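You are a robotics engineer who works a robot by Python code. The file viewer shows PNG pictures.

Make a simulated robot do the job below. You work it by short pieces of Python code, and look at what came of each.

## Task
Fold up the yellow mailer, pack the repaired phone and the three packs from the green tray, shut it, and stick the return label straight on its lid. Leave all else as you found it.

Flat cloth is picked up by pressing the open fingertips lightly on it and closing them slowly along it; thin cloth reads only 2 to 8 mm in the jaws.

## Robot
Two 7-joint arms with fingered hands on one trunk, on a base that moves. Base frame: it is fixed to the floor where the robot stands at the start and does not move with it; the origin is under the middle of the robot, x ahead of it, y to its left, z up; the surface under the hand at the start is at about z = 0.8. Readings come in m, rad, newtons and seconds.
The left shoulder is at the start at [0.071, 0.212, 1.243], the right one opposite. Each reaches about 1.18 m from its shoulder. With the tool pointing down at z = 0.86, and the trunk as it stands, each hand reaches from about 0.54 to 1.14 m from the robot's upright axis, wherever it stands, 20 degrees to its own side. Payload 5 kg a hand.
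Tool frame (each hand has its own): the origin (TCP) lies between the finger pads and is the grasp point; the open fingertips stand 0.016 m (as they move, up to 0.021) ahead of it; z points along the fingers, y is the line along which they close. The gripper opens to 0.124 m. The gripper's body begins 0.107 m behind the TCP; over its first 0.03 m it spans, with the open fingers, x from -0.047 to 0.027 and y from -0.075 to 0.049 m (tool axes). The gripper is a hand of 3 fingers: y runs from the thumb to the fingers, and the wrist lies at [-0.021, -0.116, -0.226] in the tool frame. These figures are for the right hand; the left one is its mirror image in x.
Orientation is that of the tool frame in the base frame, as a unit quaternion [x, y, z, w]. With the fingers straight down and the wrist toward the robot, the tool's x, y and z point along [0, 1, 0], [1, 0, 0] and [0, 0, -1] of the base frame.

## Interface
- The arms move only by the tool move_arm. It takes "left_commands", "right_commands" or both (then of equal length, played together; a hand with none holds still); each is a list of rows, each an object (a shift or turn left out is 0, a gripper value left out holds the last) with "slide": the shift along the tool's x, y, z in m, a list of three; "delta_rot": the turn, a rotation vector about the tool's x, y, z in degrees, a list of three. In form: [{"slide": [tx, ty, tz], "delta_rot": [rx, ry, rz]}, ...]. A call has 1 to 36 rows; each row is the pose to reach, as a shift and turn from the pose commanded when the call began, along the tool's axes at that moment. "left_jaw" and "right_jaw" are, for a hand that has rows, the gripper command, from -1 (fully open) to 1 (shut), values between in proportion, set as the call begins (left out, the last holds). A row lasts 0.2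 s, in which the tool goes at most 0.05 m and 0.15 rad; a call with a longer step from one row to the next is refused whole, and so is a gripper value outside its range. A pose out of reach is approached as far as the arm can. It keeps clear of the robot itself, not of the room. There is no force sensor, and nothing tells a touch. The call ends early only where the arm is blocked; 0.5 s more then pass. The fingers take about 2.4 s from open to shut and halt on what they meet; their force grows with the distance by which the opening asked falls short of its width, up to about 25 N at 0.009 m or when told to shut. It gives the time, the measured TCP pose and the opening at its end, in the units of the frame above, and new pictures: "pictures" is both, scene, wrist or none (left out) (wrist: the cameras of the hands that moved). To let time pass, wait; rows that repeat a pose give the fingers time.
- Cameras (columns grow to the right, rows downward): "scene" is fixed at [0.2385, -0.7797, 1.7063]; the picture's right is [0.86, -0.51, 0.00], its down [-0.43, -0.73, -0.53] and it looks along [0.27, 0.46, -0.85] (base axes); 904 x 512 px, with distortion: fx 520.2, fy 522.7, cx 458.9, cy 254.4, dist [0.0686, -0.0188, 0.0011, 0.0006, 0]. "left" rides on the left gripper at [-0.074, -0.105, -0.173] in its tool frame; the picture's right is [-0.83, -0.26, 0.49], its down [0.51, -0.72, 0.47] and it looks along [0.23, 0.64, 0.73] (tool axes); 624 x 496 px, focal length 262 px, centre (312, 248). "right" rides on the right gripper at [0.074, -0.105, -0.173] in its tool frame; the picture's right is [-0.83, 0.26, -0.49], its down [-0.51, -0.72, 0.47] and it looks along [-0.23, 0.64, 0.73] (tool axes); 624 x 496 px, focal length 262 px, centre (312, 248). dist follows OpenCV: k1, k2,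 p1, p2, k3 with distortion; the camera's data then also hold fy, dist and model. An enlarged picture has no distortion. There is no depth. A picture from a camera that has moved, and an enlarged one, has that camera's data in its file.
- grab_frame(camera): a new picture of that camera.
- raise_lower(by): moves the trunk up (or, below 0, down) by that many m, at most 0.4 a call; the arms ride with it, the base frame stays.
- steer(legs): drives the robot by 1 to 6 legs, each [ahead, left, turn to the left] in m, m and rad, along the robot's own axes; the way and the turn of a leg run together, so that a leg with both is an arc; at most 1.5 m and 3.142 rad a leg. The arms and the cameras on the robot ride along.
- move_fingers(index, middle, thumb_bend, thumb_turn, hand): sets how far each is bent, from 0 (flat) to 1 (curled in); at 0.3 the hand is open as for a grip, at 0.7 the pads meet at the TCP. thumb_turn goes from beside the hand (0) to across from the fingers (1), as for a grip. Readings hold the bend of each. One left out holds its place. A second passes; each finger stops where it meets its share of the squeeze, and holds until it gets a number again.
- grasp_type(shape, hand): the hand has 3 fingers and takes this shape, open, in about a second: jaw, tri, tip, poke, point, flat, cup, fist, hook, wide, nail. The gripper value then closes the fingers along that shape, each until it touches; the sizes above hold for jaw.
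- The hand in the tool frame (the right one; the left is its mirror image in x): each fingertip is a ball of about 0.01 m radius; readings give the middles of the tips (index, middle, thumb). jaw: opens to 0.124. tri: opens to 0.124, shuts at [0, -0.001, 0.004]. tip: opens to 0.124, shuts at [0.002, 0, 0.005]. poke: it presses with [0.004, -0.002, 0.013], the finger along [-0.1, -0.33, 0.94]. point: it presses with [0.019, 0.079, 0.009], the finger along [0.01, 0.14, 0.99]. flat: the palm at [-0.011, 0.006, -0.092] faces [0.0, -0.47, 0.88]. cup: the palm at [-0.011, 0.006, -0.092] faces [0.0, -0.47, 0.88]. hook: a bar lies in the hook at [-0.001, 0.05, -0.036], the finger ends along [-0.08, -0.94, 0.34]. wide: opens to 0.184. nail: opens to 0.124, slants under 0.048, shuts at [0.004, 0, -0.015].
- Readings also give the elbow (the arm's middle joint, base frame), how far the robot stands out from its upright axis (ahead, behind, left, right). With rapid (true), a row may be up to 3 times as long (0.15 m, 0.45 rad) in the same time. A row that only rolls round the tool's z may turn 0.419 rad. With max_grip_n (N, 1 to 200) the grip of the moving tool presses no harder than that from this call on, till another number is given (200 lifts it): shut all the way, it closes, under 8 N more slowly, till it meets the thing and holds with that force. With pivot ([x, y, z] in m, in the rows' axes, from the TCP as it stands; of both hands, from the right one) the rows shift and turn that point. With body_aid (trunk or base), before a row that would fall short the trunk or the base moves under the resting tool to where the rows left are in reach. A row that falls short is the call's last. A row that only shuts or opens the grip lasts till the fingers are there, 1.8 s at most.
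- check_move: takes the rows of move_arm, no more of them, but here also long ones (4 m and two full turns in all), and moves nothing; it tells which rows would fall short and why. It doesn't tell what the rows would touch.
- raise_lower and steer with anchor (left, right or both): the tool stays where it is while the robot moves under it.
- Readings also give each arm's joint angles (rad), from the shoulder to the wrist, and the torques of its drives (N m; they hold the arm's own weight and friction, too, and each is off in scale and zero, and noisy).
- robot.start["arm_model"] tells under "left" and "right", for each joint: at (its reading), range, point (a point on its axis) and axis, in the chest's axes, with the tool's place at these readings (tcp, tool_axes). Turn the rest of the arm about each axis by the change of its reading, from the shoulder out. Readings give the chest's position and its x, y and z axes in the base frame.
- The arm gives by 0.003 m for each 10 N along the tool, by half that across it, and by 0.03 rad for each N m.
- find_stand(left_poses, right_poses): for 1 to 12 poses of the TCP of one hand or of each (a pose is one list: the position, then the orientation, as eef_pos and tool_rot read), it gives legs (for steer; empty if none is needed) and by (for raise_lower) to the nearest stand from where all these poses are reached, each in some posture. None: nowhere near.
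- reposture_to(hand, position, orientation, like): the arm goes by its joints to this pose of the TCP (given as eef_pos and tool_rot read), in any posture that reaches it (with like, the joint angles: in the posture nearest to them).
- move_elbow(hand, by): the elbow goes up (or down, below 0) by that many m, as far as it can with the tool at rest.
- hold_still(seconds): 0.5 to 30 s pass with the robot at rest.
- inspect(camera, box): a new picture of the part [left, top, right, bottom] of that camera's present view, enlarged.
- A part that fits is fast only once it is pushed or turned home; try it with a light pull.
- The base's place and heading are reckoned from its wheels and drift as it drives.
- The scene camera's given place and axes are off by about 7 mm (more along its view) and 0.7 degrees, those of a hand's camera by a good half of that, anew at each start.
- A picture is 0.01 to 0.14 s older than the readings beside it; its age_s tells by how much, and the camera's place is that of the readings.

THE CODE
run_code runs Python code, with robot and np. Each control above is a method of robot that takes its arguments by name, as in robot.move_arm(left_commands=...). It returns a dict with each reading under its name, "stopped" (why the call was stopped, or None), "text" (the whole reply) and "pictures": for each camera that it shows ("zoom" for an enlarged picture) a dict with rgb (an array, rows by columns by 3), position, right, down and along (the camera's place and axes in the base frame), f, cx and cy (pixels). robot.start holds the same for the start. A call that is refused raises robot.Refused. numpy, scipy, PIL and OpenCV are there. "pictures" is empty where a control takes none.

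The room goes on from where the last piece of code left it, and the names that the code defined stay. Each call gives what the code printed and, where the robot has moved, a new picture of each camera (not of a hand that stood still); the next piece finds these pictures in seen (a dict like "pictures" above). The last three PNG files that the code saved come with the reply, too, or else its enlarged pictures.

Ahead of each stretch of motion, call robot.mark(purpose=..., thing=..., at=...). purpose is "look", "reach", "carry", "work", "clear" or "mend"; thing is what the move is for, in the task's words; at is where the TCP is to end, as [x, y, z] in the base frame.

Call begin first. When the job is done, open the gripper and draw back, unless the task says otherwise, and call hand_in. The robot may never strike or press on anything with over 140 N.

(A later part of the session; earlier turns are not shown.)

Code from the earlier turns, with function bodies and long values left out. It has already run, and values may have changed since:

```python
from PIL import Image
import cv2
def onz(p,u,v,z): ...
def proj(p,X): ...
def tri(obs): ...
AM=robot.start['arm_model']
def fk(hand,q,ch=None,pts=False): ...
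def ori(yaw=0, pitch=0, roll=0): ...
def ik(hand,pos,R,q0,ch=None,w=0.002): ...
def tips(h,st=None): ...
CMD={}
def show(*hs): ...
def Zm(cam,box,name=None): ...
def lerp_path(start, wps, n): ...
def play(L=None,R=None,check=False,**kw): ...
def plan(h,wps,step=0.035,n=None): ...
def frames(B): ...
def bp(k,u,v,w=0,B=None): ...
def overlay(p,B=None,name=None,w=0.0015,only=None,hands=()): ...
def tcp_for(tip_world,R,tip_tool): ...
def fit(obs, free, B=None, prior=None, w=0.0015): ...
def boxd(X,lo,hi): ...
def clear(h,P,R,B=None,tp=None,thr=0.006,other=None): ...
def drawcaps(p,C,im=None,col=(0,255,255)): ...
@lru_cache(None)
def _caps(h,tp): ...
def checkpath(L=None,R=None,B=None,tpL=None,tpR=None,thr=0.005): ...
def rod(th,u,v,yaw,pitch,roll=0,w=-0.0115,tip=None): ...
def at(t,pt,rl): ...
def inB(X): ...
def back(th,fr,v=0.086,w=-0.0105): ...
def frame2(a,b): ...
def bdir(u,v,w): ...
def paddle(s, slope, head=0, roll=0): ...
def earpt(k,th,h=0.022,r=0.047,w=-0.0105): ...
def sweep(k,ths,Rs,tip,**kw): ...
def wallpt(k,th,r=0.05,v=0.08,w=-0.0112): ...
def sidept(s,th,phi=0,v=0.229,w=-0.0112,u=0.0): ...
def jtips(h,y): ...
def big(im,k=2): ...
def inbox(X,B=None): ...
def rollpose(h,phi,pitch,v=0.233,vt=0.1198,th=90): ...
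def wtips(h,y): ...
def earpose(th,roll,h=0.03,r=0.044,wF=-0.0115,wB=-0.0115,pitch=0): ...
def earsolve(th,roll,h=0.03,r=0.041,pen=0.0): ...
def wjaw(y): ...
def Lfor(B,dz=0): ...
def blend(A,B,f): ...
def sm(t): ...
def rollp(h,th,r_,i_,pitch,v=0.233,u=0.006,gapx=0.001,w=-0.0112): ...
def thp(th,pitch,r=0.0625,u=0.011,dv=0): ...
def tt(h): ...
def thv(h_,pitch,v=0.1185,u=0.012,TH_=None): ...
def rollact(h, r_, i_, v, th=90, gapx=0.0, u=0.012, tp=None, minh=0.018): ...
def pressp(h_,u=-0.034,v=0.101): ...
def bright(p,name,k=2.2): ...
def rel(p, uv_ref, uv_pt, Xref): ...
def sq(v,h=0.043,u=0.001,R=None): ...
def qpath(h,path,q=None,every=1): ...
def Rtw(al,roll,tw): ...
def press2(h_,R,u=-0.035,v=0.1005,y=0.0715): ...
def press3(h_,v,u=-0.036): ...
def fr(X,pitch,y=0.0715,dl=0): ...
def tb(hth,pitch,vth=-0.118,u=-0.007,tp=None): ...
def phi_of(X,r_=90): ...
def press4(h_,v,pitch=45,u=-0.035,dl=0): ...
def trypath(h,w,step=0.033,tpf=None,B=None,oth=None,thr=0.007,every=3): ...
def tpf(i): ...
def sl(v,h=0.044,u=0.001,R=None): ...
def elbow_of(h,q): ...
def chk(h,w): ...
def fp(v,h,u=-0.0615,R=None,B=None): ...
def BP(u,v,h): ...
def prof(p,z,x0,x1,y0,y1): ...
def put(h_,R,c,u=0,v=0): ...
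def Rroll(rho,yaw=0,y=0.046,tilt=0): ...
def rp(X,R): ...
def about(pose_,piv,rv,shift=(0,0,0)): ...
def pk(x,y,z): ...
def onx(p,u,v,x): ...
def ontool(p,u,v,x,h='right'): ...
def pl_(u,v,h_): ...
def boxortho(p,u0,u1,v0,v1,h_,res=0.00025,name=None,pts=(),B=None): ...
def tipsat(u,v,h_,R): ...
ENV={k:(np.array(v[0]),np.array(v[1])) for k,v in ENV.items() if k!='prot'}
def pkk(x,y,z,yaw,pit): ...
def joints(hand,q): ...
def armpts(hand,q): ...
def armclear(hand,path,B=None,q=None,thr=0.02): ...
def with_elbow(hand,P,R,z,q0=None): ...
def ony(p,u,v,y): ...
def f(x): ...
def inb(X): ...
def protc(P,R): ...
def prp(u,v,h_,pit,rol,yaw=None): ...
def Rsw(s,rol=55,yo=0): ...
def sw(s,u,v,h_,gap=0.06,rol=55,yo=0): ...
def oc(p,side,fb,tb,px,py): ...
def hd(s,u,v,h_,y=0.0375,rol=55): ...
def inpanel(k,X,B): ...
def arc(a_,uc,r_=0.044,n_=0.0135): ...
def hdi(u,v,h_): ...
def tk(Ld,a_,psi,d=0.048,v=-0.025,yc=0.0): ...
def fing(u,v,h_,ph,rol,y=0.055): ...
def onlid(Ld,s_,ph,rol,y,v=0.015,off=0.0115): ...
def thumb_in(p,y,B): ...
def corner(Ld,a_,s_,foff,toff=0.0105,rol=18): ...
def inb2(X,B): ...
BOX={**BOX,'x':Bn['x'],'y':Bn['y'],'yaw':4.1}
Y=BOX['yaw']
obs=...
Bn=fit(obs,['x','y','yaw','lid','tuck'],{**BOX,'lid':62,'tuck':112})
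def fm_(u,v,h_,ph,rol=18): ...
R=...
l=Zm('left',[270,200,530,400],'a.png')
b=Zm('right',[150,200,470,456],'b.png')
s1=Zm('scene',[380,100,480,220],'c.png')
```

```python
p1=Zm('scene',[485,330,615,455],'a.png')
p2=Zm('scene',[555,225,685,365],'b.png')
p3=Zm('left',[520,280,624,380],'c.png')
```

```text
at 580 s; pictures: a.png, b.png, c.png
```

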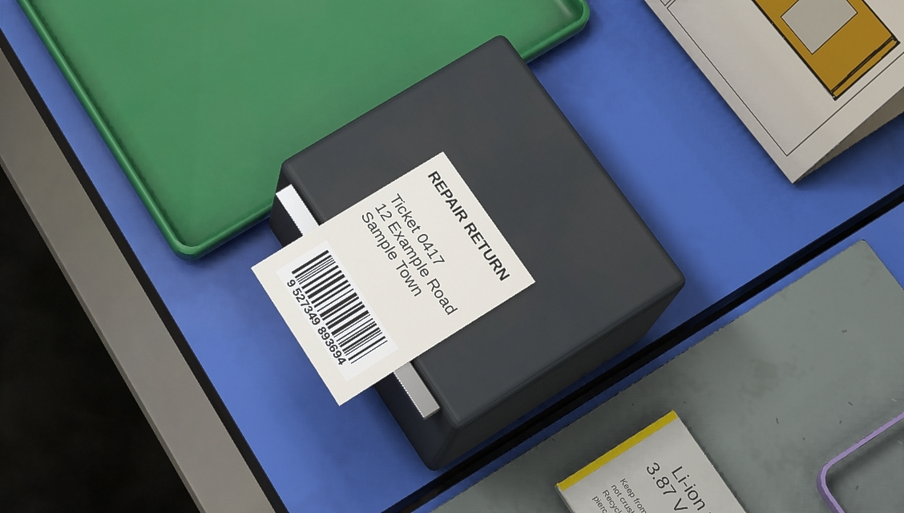

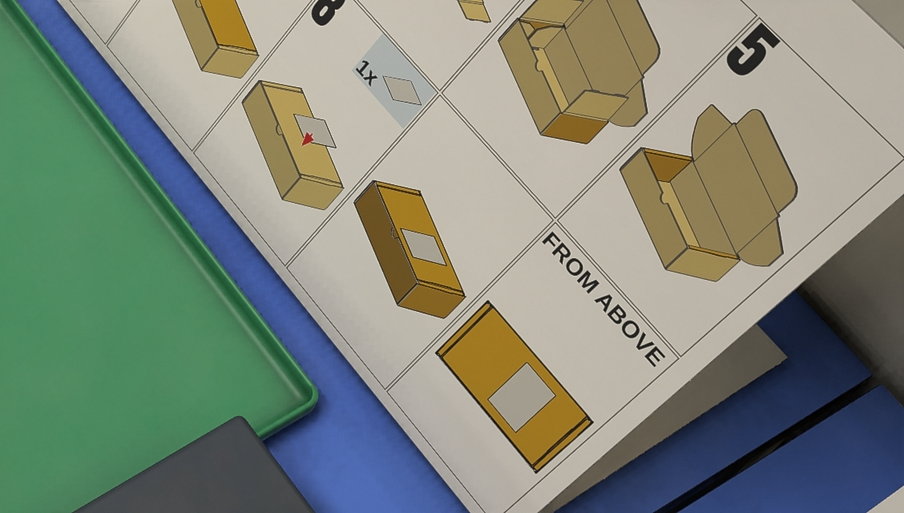

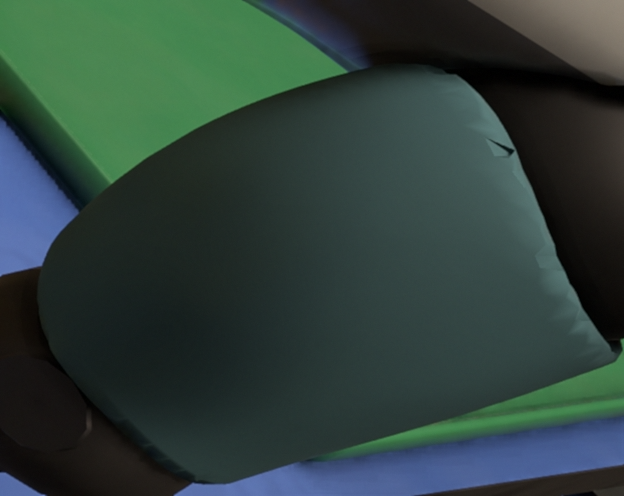

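```python
p2=Zm('scene',[605,295,670,360])
im=p2['rgb'];Image.fromarray(im).save('a.png')
# rectify on the card plane
A=np.array([0.6519,-0.2354,0.8005]);Bq=np.array([0.6619,-0.6604,0.8005]);C_=np.array([0.7994,-0.237,1.0656])
ex=(Bq-A)/np.linalg.norm(Bq-A);ey=C_-A;ey-=ex*(ey@ex);ey/=np.linalg.norm(ey)
xs=np.arange(0.30,0.44,0.0002);ys=np.arange(0.11,0.0,-0.0002);XX,YY=np.meshgrid(xs,ys)
uv=proj(p2,A+XX.reshape(-1,1)*ex+YY.reshape(-1,1)*ey).astype(np.float32).reshape(*XX.shape,2)
Image.fromarray(cv2.remap(np.ascontiguousarray(im),uv[...,0],uv[...,1],cv2.INTER_CUBIC)).save('b.png')
for z in(0.872,0.877,0.882): print(z,[onz(p1,*px,z).round(4).tolist() for px in[(251,268),(339,405),(535,283),(443,152),(276,191),(423,418),(291,184),(439,409)]])
```

```text
0.872 [[0.4233, -0.5863, 0.872], [0.4236, -0.6461, 0.872], [0.514, -0.646, 0.872], [0.5139, -0.5856, 0.872], [0.4482, -0.5656, 0.872], [0.4479, -0.6657, 0.872], [0.4548, -0.5662, 0.872], [0.4549, -0.666, 0.872]]
0.877 [[0.4221, -0.5874, 0.877], [0.4225, -0.6468, 0.877], [0.5123, -0.6468, 0.877], [0.5122, -0.5867, 0.877], [0.4469, -0.5668, 0.877], [0.4466, -0.6664, 0.877], [0.4535, -0.5674, 0.877], [0.4536, -0.6667, 0.877]]
0.882 [[0.421, -0.5885, 0.882], [0.4214, -0.6476, 0.882], [0.5107, -0.6475, 0.882], [0.5106, -0.5878, 0.882], [0.4457, -0.568, 0.882], [0.4454, -0.667, 0.882], [0.4522, -0.5686, 0.882], [0.4523, -0.6673, 0.882]]
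at 580 s; pictures: a.png, b.png
```

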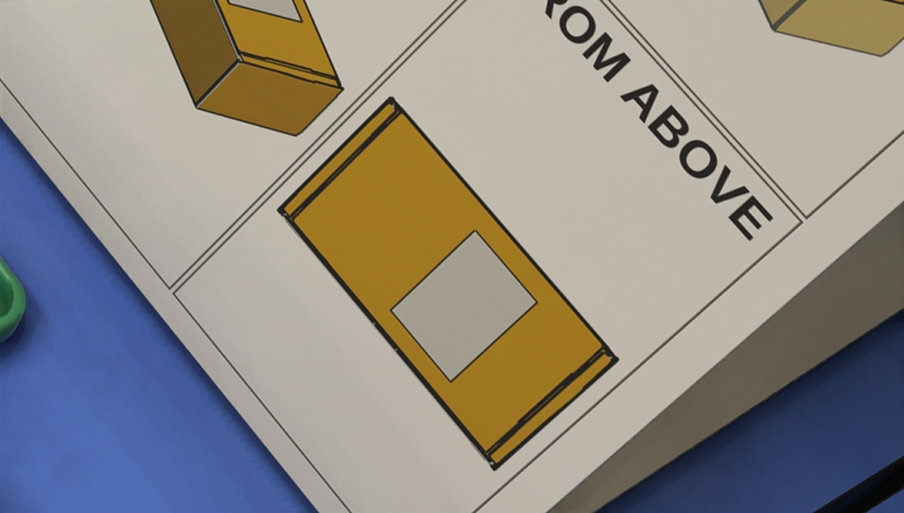

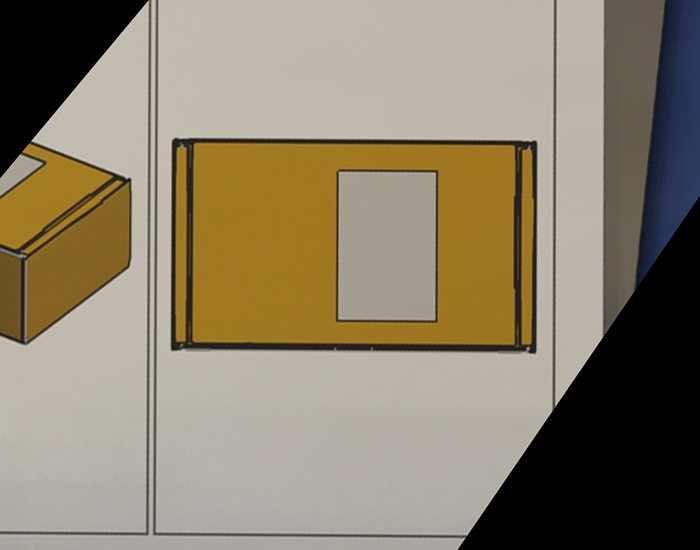

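```python
BOX={**BOX,'lid':90,'tuck':90,'dL':90,'dR':90,'x':0.535,'y':-0.021,'yaw':4.08};Y=BOX['yaw']
ENV['printer']=(np.array([0.447,-0.675,0.8]),np.array([0.59,-0.558,0.876]));ENV['label']=(np.array([0.422,-0.647,0.875]),np.array([0.513,-0.587,0.879]))
P0,R0_=CMD['right']
Rl=ori(0,82,0)
wr=[(P0+[-0.002,0,0.025],R0_),(np.array([0.44,-0.12,0.935]),ori(3,32,12)),(np.array([0.405,-0.38,0.925]),ori(1,60,3)),(np.array([0.385,-0.56,0.895]),ori(0,78,0)),(np.array([0.385,-0.615,0.884]),Rl)]
R=plan('right',wr,n=20)
checkpath(None,R,tpR=wtips('right',0.028),thr=0.012);print(armclear('right',R,thr=0.03))
play(None,R,check=True);q=qpath('right',R,every=3);print(fk('right',q,pts=True)[2][3])
```

```text
{}
every row is in reach
right fingertips at the last pose, as now bent (base frame): [[0.395, -0.608, 0.918], [0.395, -0.631, 0.917], [0.385, -0.616, 0.848]]
0 [ 1.06  0.72 -1.03  2.35  0.06 -1.33  1.39] 0.0
3 [ 1.    0.89 -1.    2.47 -0.09 -1.29  1.42] 0.0
6 [ 0.82  1.16 -0.95  2.51 -0.4  -1.12  1.62] 0.0013
9 [ 0.64  1.43 -0.97  2.44 -0.9  -1.07  2.06] 0.0
12 [ 0.55  1.58 -1.04  2.26 -1.29 -1.24  2.45] 0.0
15 [ 0.5   1.58 -1.09  2.02 -1.5  -1.43  2.71] 0.0
18 [ 0.49  1.54 -1.11  1.79 -1.59 -1.56  2.9 ] 0.0
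19 [ 0.49  1.52 -1.1   1.72 -1.6  -1.58  2.95] 0.0
[-0.062  -0.6872  1.1888]
at 580 s; pictures: scene
```

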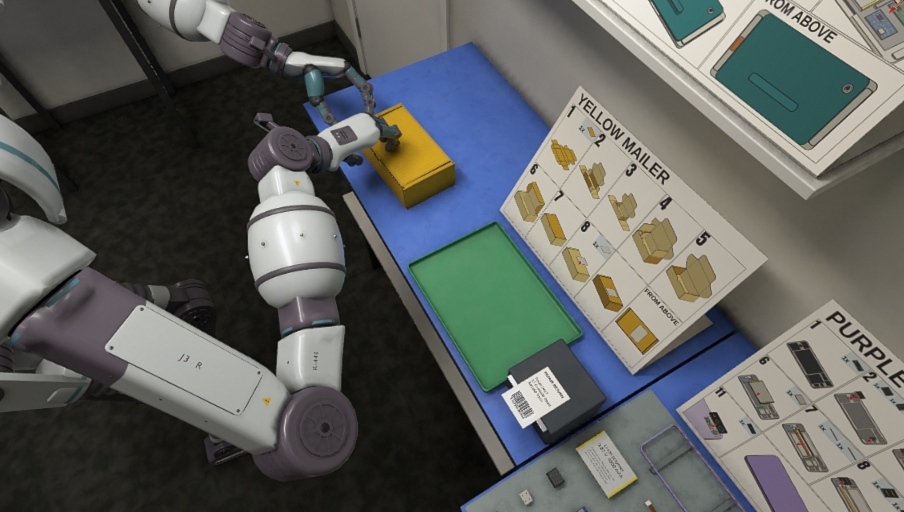

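```python
print(np.round(AM['right']['range'],2).tolist())
for pit in(70,80,88):
    for z in(0.92,1.0,1.1):
        qq,e=with_elbow('right',np.array([0.428,-0.615,0.877]),ori(0,pit,0),z,q);print(pit,z,qq.round(2),e.round(2))
wr=[(P0+[0.0,0,0.025],R0_),(np.array([0.47,-0.12,0.93]),ori(3,28,12)),(np.array([0.455,-0.36,0.92]),ori(1,50,4)),(np.array([0.405,-0.52,0.895]),ori(0,70,0)),(np.array([0.39,-0.57,0.887]),ori(0,76,0)),(np.array([0.39,-0.615,0.884]),ori(0,78,0))]
R=plan('right',wr,n=20)
checkpath(None,R,tpR=wtips('right',0.028),thr=0.012);print(armclear('right',R,thr=0.03))
q=qpath('right',R,every=3);print(fk('right',q,pts=True)[2][3])
```

```text
[[-1.15, 2.97], [-0.4, 2.57], [-2.57, 2.57], [0.03, 2.51], [-2.86, 2.86], [-2.01, 2.01], [-3.0, 3.0]]
70 0.92 [-0.21  0.88  0.3   1.83 -2.1  -0.58  3.  ] [-0.24 -0.59  0.99]
70 1.0 [-0.27  0.99  0.26  1.8  -2.01 -0.69  3.  ] [-0.22 -0.62  1.03]
70 1.1 [-0.37  1.18  0.19  1.78 -1.86 -0.89  2.99] [-0.19 -0.66  1.1 ]
80 0.92 [-0.15  0.94  0.14  1.73 -2.09 -0.88  3.  ] [-0.21 -0.6   1.  ]
80 1.0 [-0.17  1.06  0.07  1.71 -2.   -0.99  3.  ] [-0.19 -0.63  1.03]
80 1.1 [-0.17  1.26 -0.12  1.68 -1.83 -1.19  2.99] [-0.14 -0.66  1.1 ]
88 0.92 [-0.05  0.99 -0.02  1.64 -2.07 -1.12  3.  ] [-0.18 -0.61  1.  ]
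88 1.0 [-0.04  1.1  -0.13  1.62 -1.98 -1.22  3.  ] [-0.15 -0.64  1.03]
88 1.1 [ 0.15  1.31 -0.53  1.59 -1.78 -1.44  2.99] [-0.09 -0.67  1.1 ]
{}
0 [ 1.06  0.72 -1.03  2.35  0.06 -1.33  1.39] 0.0
3 [ 1.04  0.88 -0.99  2.42  0.01 -1.27  1.39] 0.0
6 [ 0.91  1.14 -0.93  2.45 -0.21 -1.09  1.53] 0.0
9 [ 0.72  1.4  -0.91  2.39 -0.64 -0.95  1.93] 0.0
12 [ 0.6   1.56 -0.99  2.24 -1.15 -1.07  2.41] 0.0
15 [ 0.52  1.59 -1.07  2.03 -1.45 -1.33  2.69] 0.0
18 [ 0.49  1.56 -1.1   1.81 -1.56 -1.5   2.89] 0.0
19 [ 0.49  1.56 -1.1   1.76 -1.57 -1.52  2.94] 0.0
[-0.0624 -0.6888  1.2054]
at 580 s; pictures: none, as the robot has not moved
```

```python
for yw in(-12,0,12):
    for rl in(0,):
        for pit in(72,80):
            qq,e=ik('right',np.array([0.428,-0.615,0.877]),ori(yw,pit,rl),q);print(yw,pit,qq.round(2),round(e,4))
qq=q
for pit,yw in[(60,4),(60,-8),(60,16)]:
    pth=lerp_path((np.array([0.428,-0.615,0.90]),ori(0,80,0)),[(np.array([0.46,-0.3,0.93]),ori(yw/2,70,0)),(BP(-0.037,-0.02,0.1),ori(yw,pit,0))],12)[0]
    print(yw);qpath('right',pth,q,every=4)
```

```text
-12 72 [ 0.54  1.53 -1.06  1.86 -1.32 -1.4   2.71] 0.0
-12 80 [ 0.54  1.46 -1.06  1.78 -1.42 -1.51  2.73] 0.0
0 72 [ 0.53  1.56 -1.06  1.76 -1.53 -1.34  2.94] 0.0
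0 80 [ 0.54  1.48 -1.07  1.68 -1.6  -1.46  2.95] 0.0
12 72 [ 2.01  1.55 -2.57  1.72 -1.66 -1.34  3.  ] 0.0332
12 80 [ 1.91  1.44 -2.57  1.64 -1.61 -1.59  3.  ] 0.0341
4
0 [ 0.55  1.52 -1.05  1.8  -1.56 -1.43  2.87] 0.0
4 [ 0.62  1.4  -1.02  2.15 -1.42 -1.23  2.39] 0.0
8 [ 0.78  0.97 -1.08  2.27 -1.13 -1.12  1.76] 0.0
11 [ 0.87  0.7  -1.14  2.2  -1.01 -1.16  1.5 ] 0.0
-8
0 [ 0.55  1.52 -1.05  1.81 -1.55 -1.43  2.86] 0.0
4 [ 0.62  1.37 -1.02  2.17 -1.36 -1.28  2.3 ] 0.0
8 [ 0.78  0.88 -1.08  2.26 -1.12 -1.29  1.63] 0.0
11 [ 0.85  0.57 -1.14  2.16 -1.07 -1.38  1.4 ] 0.0
16
0 [ 0.55  1.53 -1.05  1.8  -1.57 -1.42  2.88] 0.0
4 [ 0.62  1.42 -1.02  2.12 -1.48 -1.19  2.48] 0.0
8 [ 0.79  1.06 -1.07  2.25 -1.19 -0.95  1.92] 0.0
11 [ 0.9   0.82 -1.15  2.21 -0.99 -0.93  1.63] 0.0
at 580 s; pictures: none, as the robot has not moved
```

```python
wr=[(P0+[0.0,0,0.025],R0_),(np.array([0.47,-0.12,0.93]),ori(2,28,12)),(np.array([0.455,-0.36,0.92]),ori(-3,50,4)),(np.array([0.41,-0.51,0.897]),ori(-7,70,0)),(np.array([0.392,-0.565,0.888]),ori(-8,76,0)),(np.array([0.39,-0.607,0.884]),ori(-8,79,0))]
R=plan('right',wr,n=21)
checkpath(None,R,thr=0.012);print(armclear('right',R,thr=0.03))
robot.mark(purpose='reach',thing='return label',at=[float(x) for x in R[-1][0]])
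r=play(None,R)
show('right')
b=Zm('right',[170,170,430,430],'b.png')
l=Zm('left',[270,200,530,400],'a.png')
s1=Zm('scene',[340,90,480,220],'c.png')
```

```text
{}
right pos [ 0.3889 -0.6081  0.8834] err mm [-1.1 -1.1 -0.6] rot err [-0.  -0.1 -0.1] gap 0.0558 bend [0.53, 0.54, 0.57, 1.0]
   tips [[0.4015, -0.6013, 0.9169], [0.3971, -0.6247, 0.9157], [0.3863, -0.6072, 0.8498]] 
   tool tips [[0.0085, 0.0351, 0.005], [-0.0153, 0.0337, 0.0042], [0.0005, -0.0335, 0.0037]] 
   q [0.367, 1.529, -0.97, 1.833, -1.463, -1.564, 2.78] tq [9.91, 38.39, 11.61, 3.89, -0.7, -1.51, 0.34] elbow [-0.061, -0.6869, 1.192]
at 585 s; pictures: scene, right, b.png, a.png, c.png
```

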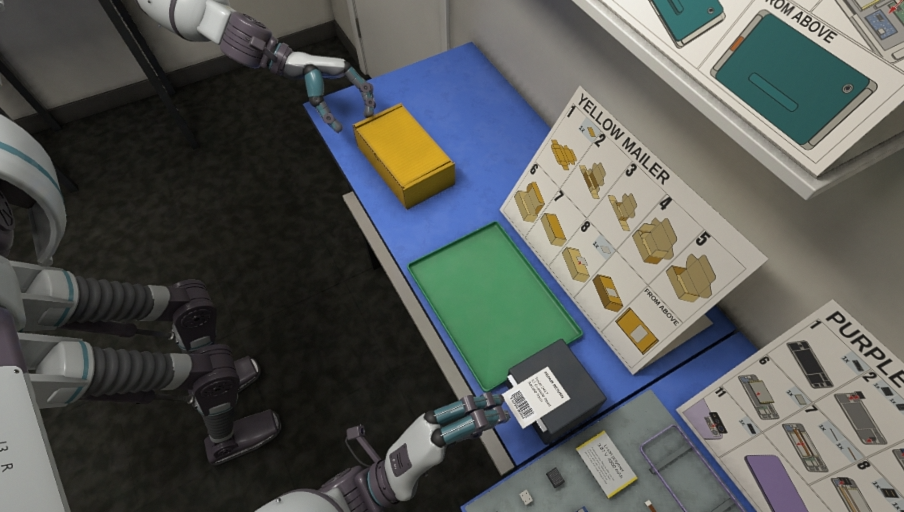

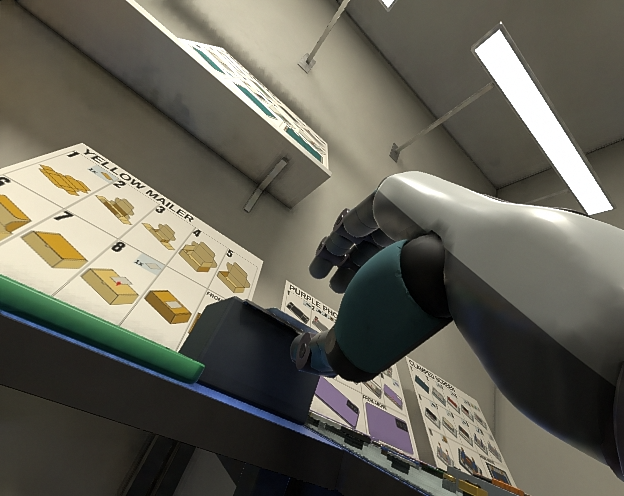

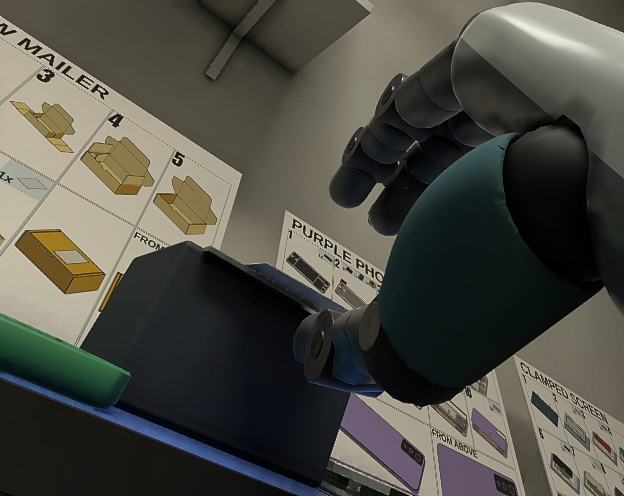

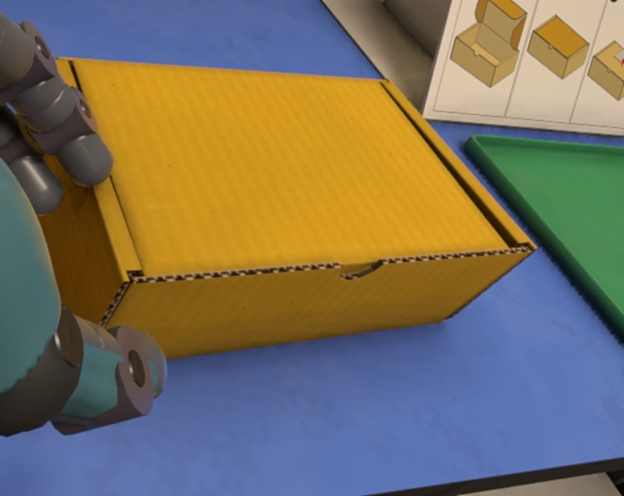

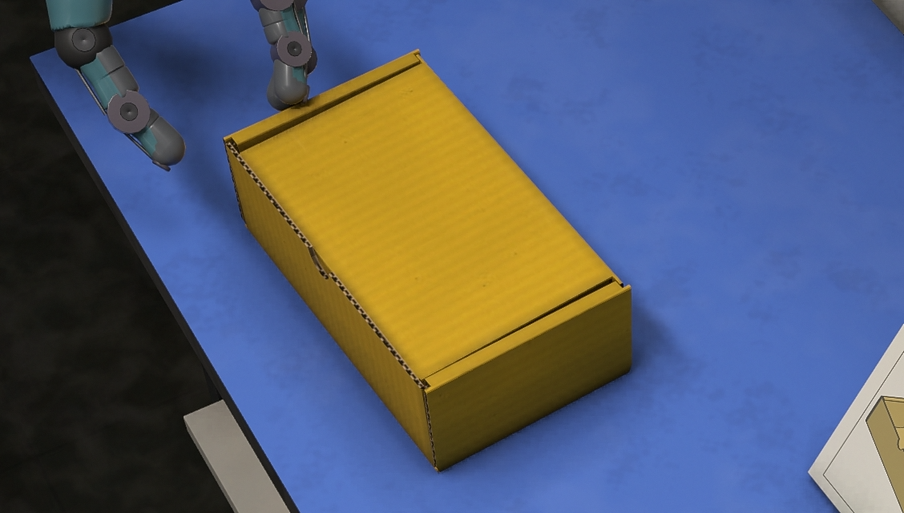

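```python
b=Zm('right',[240,280,344,362])
Image.fromarray(np.clip(b['rgb'].astype(float)*2.2,0,255).astype(np.uint8)).save('b.png')
for X in([0.4221,-0.5874,0.877],[0.4221,-0.5874,0.872],[0.4469,-0.5668,0.877],[0.4225,-0.6468,0.877]): print(proj(b,np.array([X])).round())
```

```text
[[228. 153.]]
[[214. 185.]]
[[ 45. 101.]]
[[538. 336.]]
at 585 s; pictures: b.png
```

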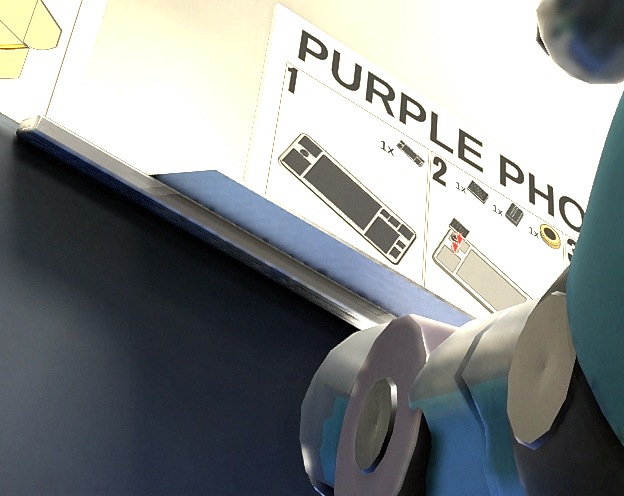

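```python
X1,e=tri([(b,217,170),(p1,251,268)]);print(X1.round(4),e)
X2,e=tri([(b,42,117),(p1,276,191)]);print(X2.round(4),e)
zl=X1[2];LC=np.array([onz(p1,*px,zl) for px in[(251,268),(339,405),(535,283),(443,152)]]);print(LC.round(4))
```

```text
[ 0.4227 -0.5869  0.8743] [0.0002, 0.0002]
[ 0.4473 -0.567   0.8749] [0.0007, 0.0007]
[[ 0.4227 -0.5868  0.8743]
 [ 0.4231 -0.6464  0.8743]
 [ 0.5132 -0.6464  0.8743]
 [ 0.5131 -0.5861  0.8743]]
at 585 s; pictures: none, as the robot has not moved
```

```python
Rl=ori(-8,90,0)
pp=(tcp_for([0.4335,-0.6160,0.8762],Rl,[0,0,0.004]),Rl)
R=plan('right',[((pp[0]+CMD['right'][0])/2+[0,0,-0.002],ori(-8,87,0)),pp],n=6)
checkpath(None,R,tpR=wtips('right',0.02),thr=0.004);print(armclear('right',R,thr=0.03));qpath('right',R,every=5)
robot.mark(purpose='reach',thing='return label',at=[float(x) for x in R[-1][0]])
r=play(None,R,right_jaw=wjaw(0.021))
show('right')
b=Zm('right',[240,240,370,380],'b.png')
s1=Zm('scene',[470,350,580,440],'c.png')
```

```text
5 {'R': {'th3~printer': 2.7}}
{}
0 [ 0.38  1.51 -0.96  1.81 -1.48 -1.57  2.79] 0.0
5 [ 0.46  1.35 -0.92  1.63 -1.6  -1.59  2.83] 0.0
right pos [ 0.4302 -0.6171  0.8756] err mm [ 0.7 -1.7 -0.6] rot err [ 0.2 -0.1  0.3] gap 0.0214 bend [0.66, 0.64, 0.64, 1.0]
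   tips [[0.4353, -0.6099, 0.8938], [0.4322, -0.6326, 0.8953], [0.4328, -0.6178, 0.8588]] 
   tool tips [[0.0079, 0.0182, 0.0041], [-0.015, 0.0197, 0.0041], [-0.0004, -0.0168, 0.0027]] 
   q [0.511, 1.361, -0.993, 1.632, -1.587, -1.613, 2.831] tq [12.39, 39.65, 13.2, 3.45, -0.29, -1.45, 0.25] elbow [-0.0526, -0.6738, 1.115]
at 587 s; pictures: scene, right, b.png, c.png
```

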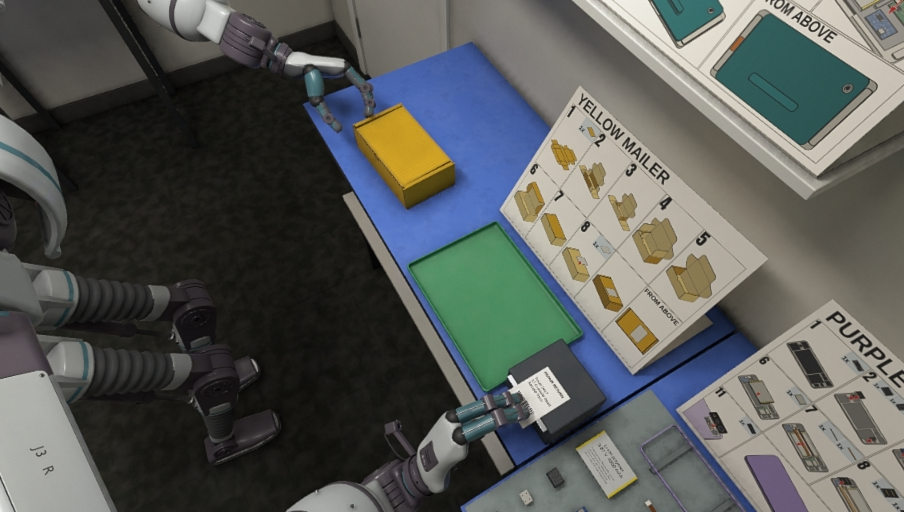

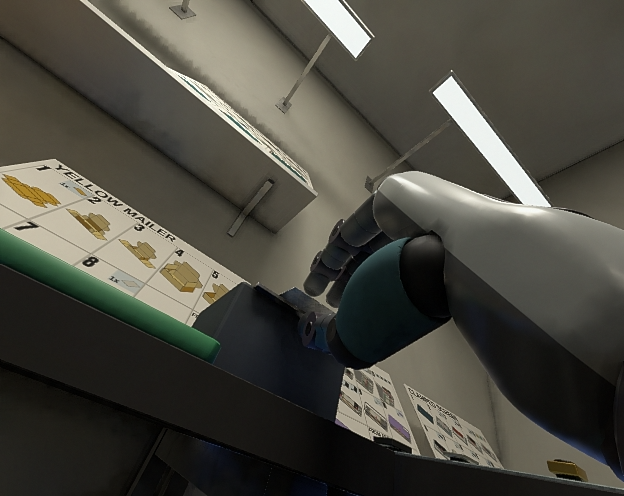

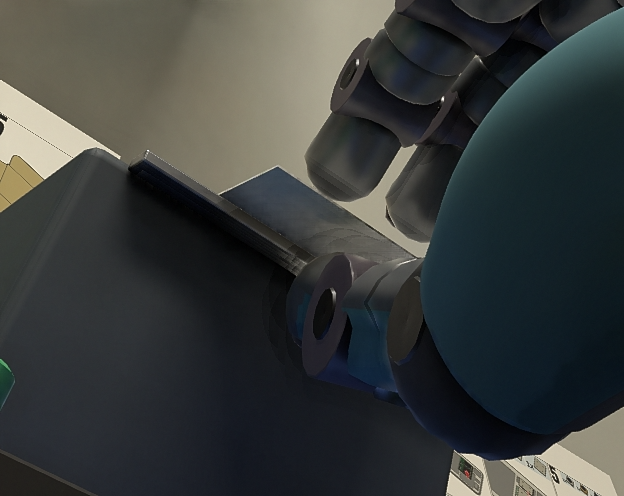

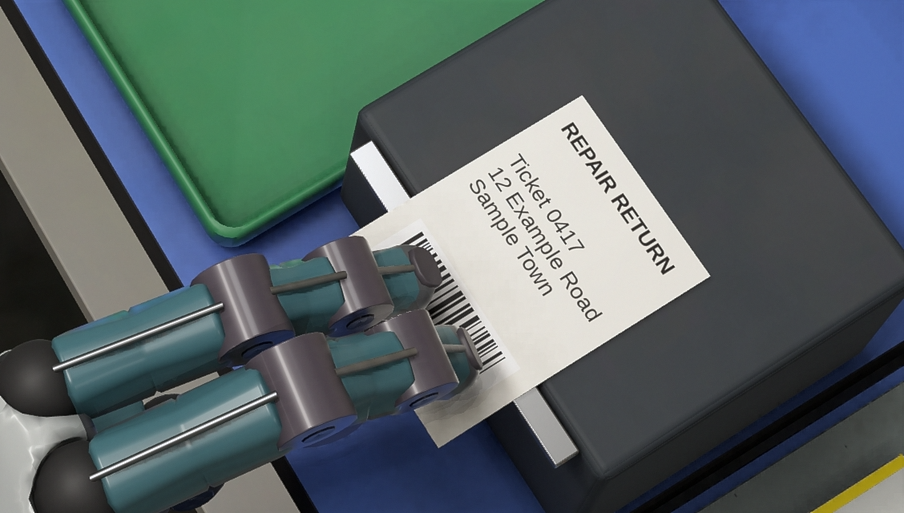

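```python
p=(CMD['right'][0]+[0,0.0005,-0.0008],Rl)
r=play(None,[p]*4,right_jaw=1,max_grip_n=12)
show('right')
b=Zm('right',[240,240,370,380],'b.png')
s1=Zm('scene',[470,350,580,440],'c.png')
```

```text
right pos [ 0.4307 -0.6156  0.875 ] err mm [ 1.2 -0.7 -0.4] rot err [ 0.3 -0.2  0. ] gap 0.0 bend [0.7, 0.7, 0.71, 1.0]
   tips [[0.4368, -0.6086, 0.8825], [0.4325, -0.6323, 0.8831], [0.4334, -0.6158, 0.8659]] 
   tool tips [[0.0078, 0.0074, 0.0051], [-0.0162, 0.0082, 0.0041], [0.0001, -0.0091, 0.0027]] 
   q [0.511, 1.358, -0.993, 1.63, -1.587, -1.613, 2.831] tq [10.5, 37.71, 11.13, 3.75, -0.34, -1.26, 0.24] elbow [-0.0523, -0.6744, 1.1121]
at 589 s; pictures: scene, right, b.png, c.png
```

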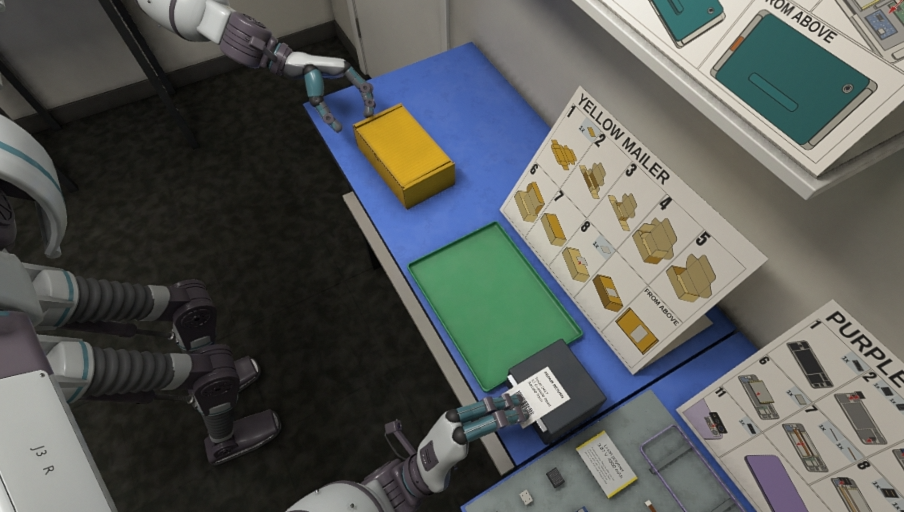

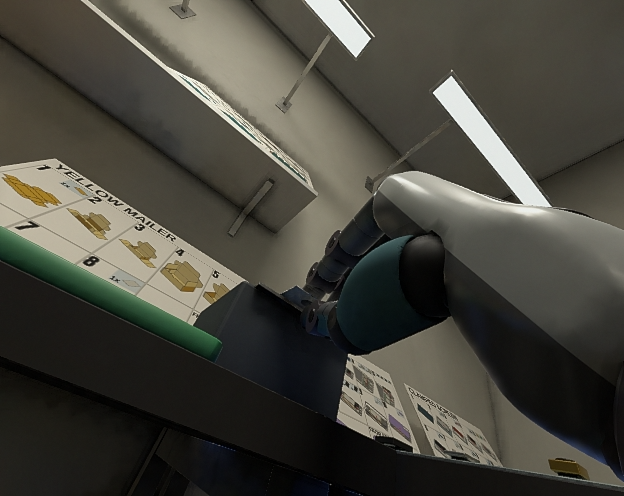

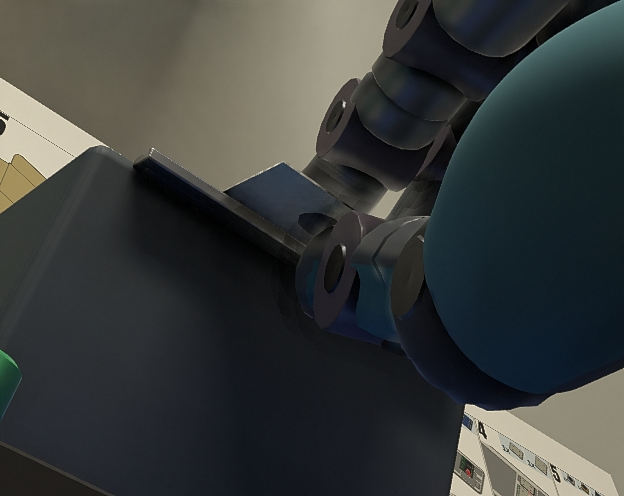

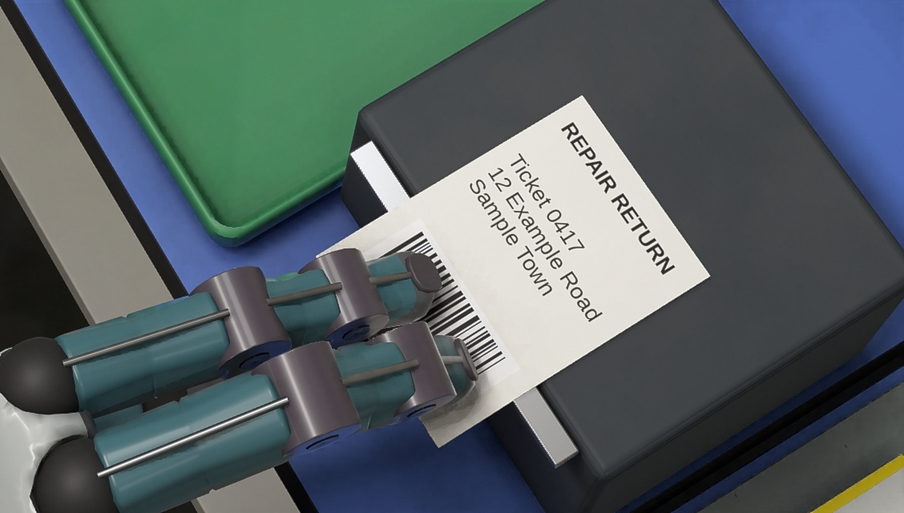

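```python
P0,_=CMD['right']
R=[(P0+[dx,0,dz],Rl) for dx,dz in[(-0.002,0.001),(-0.005,0.003),(-0.009,0.006),(-0.013,0.010),(-0.016,0.015)]]
robot.mark(purpose='carry',thing='return label',at=[float(x) for x in BP(-0.038,-0.02,0.1)])
r=play(None,R)
show('right')
b=Zm('right',[220,220,370,380],'b.png')
s1=Zm('scene',[470,350,580,440],'c.png')
```

```text
right pos [ 0.4128 -0.6147  0.8885] err mm [-0.7  0.2 -1.9] rot err [ 0.2 -0.1  0. ] gap 0.0 bend [0.7, 0.7, 0.7, 1.0]
   tips [[0.4188, -0.6069, 0.8944], [0.4146, -0.6306, 0.8967], [0.4155, -0.6149, 0.8794]] 
   tool tips [[0.0086, 0.0059, 0.0049], [-0.0155, 0.0082, 0.004], [0.0001, -0.0091, 0.0027]] 
   q [0.482, 1.407, -0.997, 1.684, -1.569, -1.644, 2.819] tq [11.57, 37.84, 12.03, 4.28, -0.59, -1.59, 0.39] elbow [-0.0556, -0.6798, 1.1322]
at 590 s; pictures: scene, right, b.png, c.png
```

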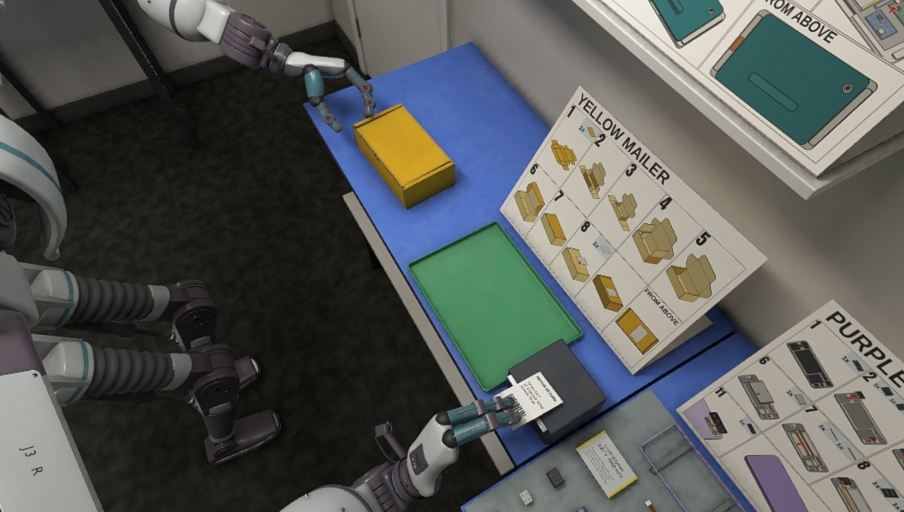

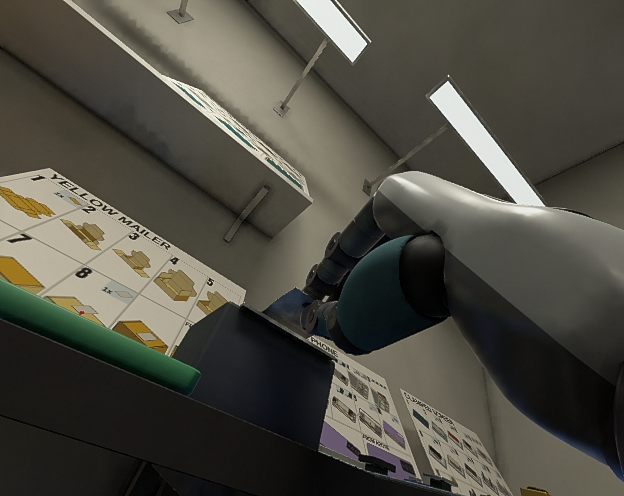

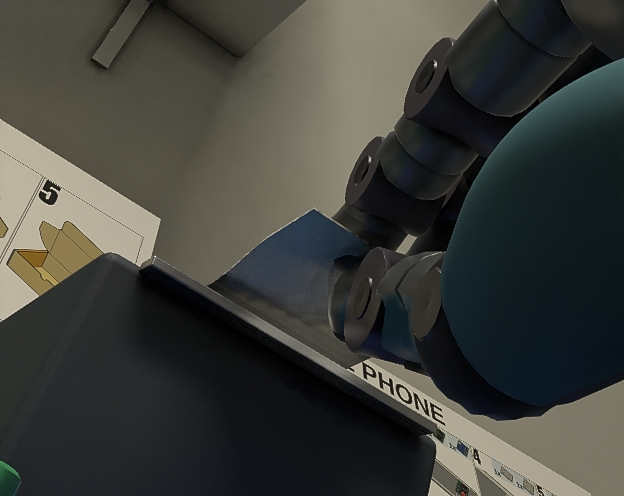

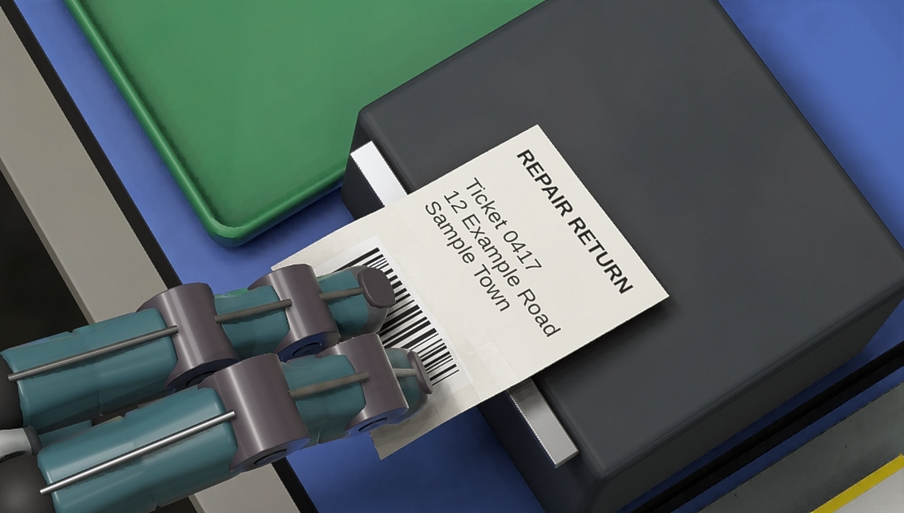

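```python
def lab(u,v,h_,pit,yw=None,rol=0):
    R=ori(Y-8 if yw is None else yw,pit,rol);return (tcp_for(BP(u,v,h_),R,[0,-0.001,0.004]),R)
wr=[(np.array([0.41,-0.60,0.925]),ori(-8,89,0)),(np.array([0.44,-0.45,0.965]),ori(-7,86,0)),(np.array([0.48,-0.2,0.965]),ori(-5,80,0)),lab(-0.04,-0.02,0.15,76)]
R=plan('right',wr,n=22)
checkpath(None,R,tpR=wtips('right',0.01),thr=0.015);print(armclear('right',R,thr=0.03));q=qpath('right',R,every=4)
play(None,R,check=True);
```

```text
0 {'R': {'th3~label': 7.2}}
{}
0 [ 0.48  1.45 -1.    1.74 -1.55 -1.64  2.79] 0.0
4 [ 0.51  1.47 -0.98  1.95 -1.52 -1.57  2.6 ] 0.0
8 [ 0.57  1.35 -0.95  2.13 -1.49 -1.44  2.32] 0.0
12 [ 0.67  1.11 -0.98  2.22 -1.45 -1.32  2.01] 0.0
16 [ 0.75  0.85 -1.04  2.22 -1.4  -1.25  1.73] 0.0
20 [ 0.8   0.64 -1.1   2.17 -1.38 -1.25  1.56] 0.0
21 [ 0.81  0.6  -1.11  2.15 -1.37 -1.25  1.54] 0.0
every row is in reach
right fingertips at the last pose, as now bent (base frame): [[0.5, -0.037, 0.958], [0.498, -0.06, 0.96], [0.494, -0.044, 0.944]]
at 590 s; pictures: scene
```

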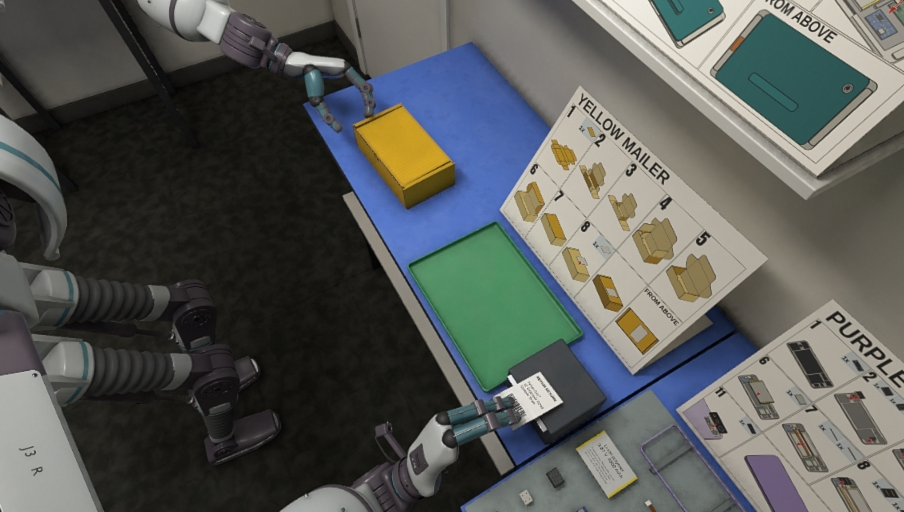

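```python
wr=[(np.array([0.41,-0.60,0.925]),ori(-8,89,0)),(np.array([0.44,-0.45,0.97]),ori(-7,86,0)),(np.array([0.48,-0.2,0.975]),ori(-5,80,0)),lab(-0.036,-0.02,0.16,74)]
R=plan('right',wr,n=22)
def lp(u,v,h_,pit=-8,rol=48,yw=0):
    R=ori(Y+yw,pit,-rol);return (tcp_for(BP(u,v,h_),R,[0.0158,0.009,0.005]),R)
wl=[hdi(-0.02,0.1125,0.088),hdi(-0.015,0.112,0.115),lp(0.03,0.07,0.115)]
L=plan('left',wl,n=10)
checkpath(L[3:],[R[-1]],tpL=wtips('left',0.01),tpR=wtips('right',0.01),thr=0.012);qpath('left',L,every=3)
robot.mark(purpose='carry',thing='return label',at=[float(x) for x in R[-1][0]])
r=play(L,R)
show('right','left')
b=Zm('right',[170,220,400,420],'b.png')
s1=Zm('scene',[350,90,480,220],'c.png')
l=Zm('left',[280,230,530,480],'a.png')
```

```text
0 [ 1.46  1.16 -1.48  2.22  0.38 -0.51  1.96] 0.0
3 [ 1.57  1.16 -1.51  2.22  0.53 -0.53  1.89] 0.0
6 [ 1.7   1.06 -1.58  2.1   0.77 -0.5   1.73] 0.0
9 [ 1.79  0.98 -1.64  2.    0.97 -0.47  1.59] 0.0
right pos [ 0.4978 -0.0455  0.9624] err mm [ 0.8 -2.2 -1.7] rot err [-0.  -0.3  0. ] gap 0.0 bend [0.7, 0.71, 0.7, 1.0]
   tips [[0.5048, -0.0379, 0.9661], [0.5024, -0.0613, 0.9688], [0.4989, -0.0445, 0.9527]] 
   tool tips [[0.0081, 0.0053, 0.0052], [-0.0155, 0.0077, 0.0037], [0.0011, -0.0091, 0.0036]] 
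   q [0.815, 0.6, -1.094, 2.178, -1.314, -1.243, 1.496] tq [21.53, 6.54, 10.36, 14.86, -1.79, 0.06, 0.29] elbow [0.0799, -0.4545, 0.8621]
left pos [0.5517 0.0435 0.9323] err mm [-0.5 -0.9 -0.6] rot err [ 0.1  0.1 -0. ] gap 0.0567 bend [0.52, 0.51, 0.51, 1.0]
   tips [[0.5897, 0.0313, 0.9311], [0.5888, 0.0496, 0.9131], [0.5126, 0.0432, 0.9344]] 
   tool tips [[-0.0091, 0.0383, 0.0065], [0.0165, 0.0385, 0.005], [0.0001, -0.0391, 0.0023]] 
   q [1.799, 0.979, -1.649, 2.005, 0.962, -0.469, 1.609] tq [38.11, -0.32, 18.7, 5.13, 0.24, 1.76, -0.21] elbow [0.2126, 0.5899, 1.1706]
at 596 s; pictures: scene, right, left, b.png, c.png, a.png
```

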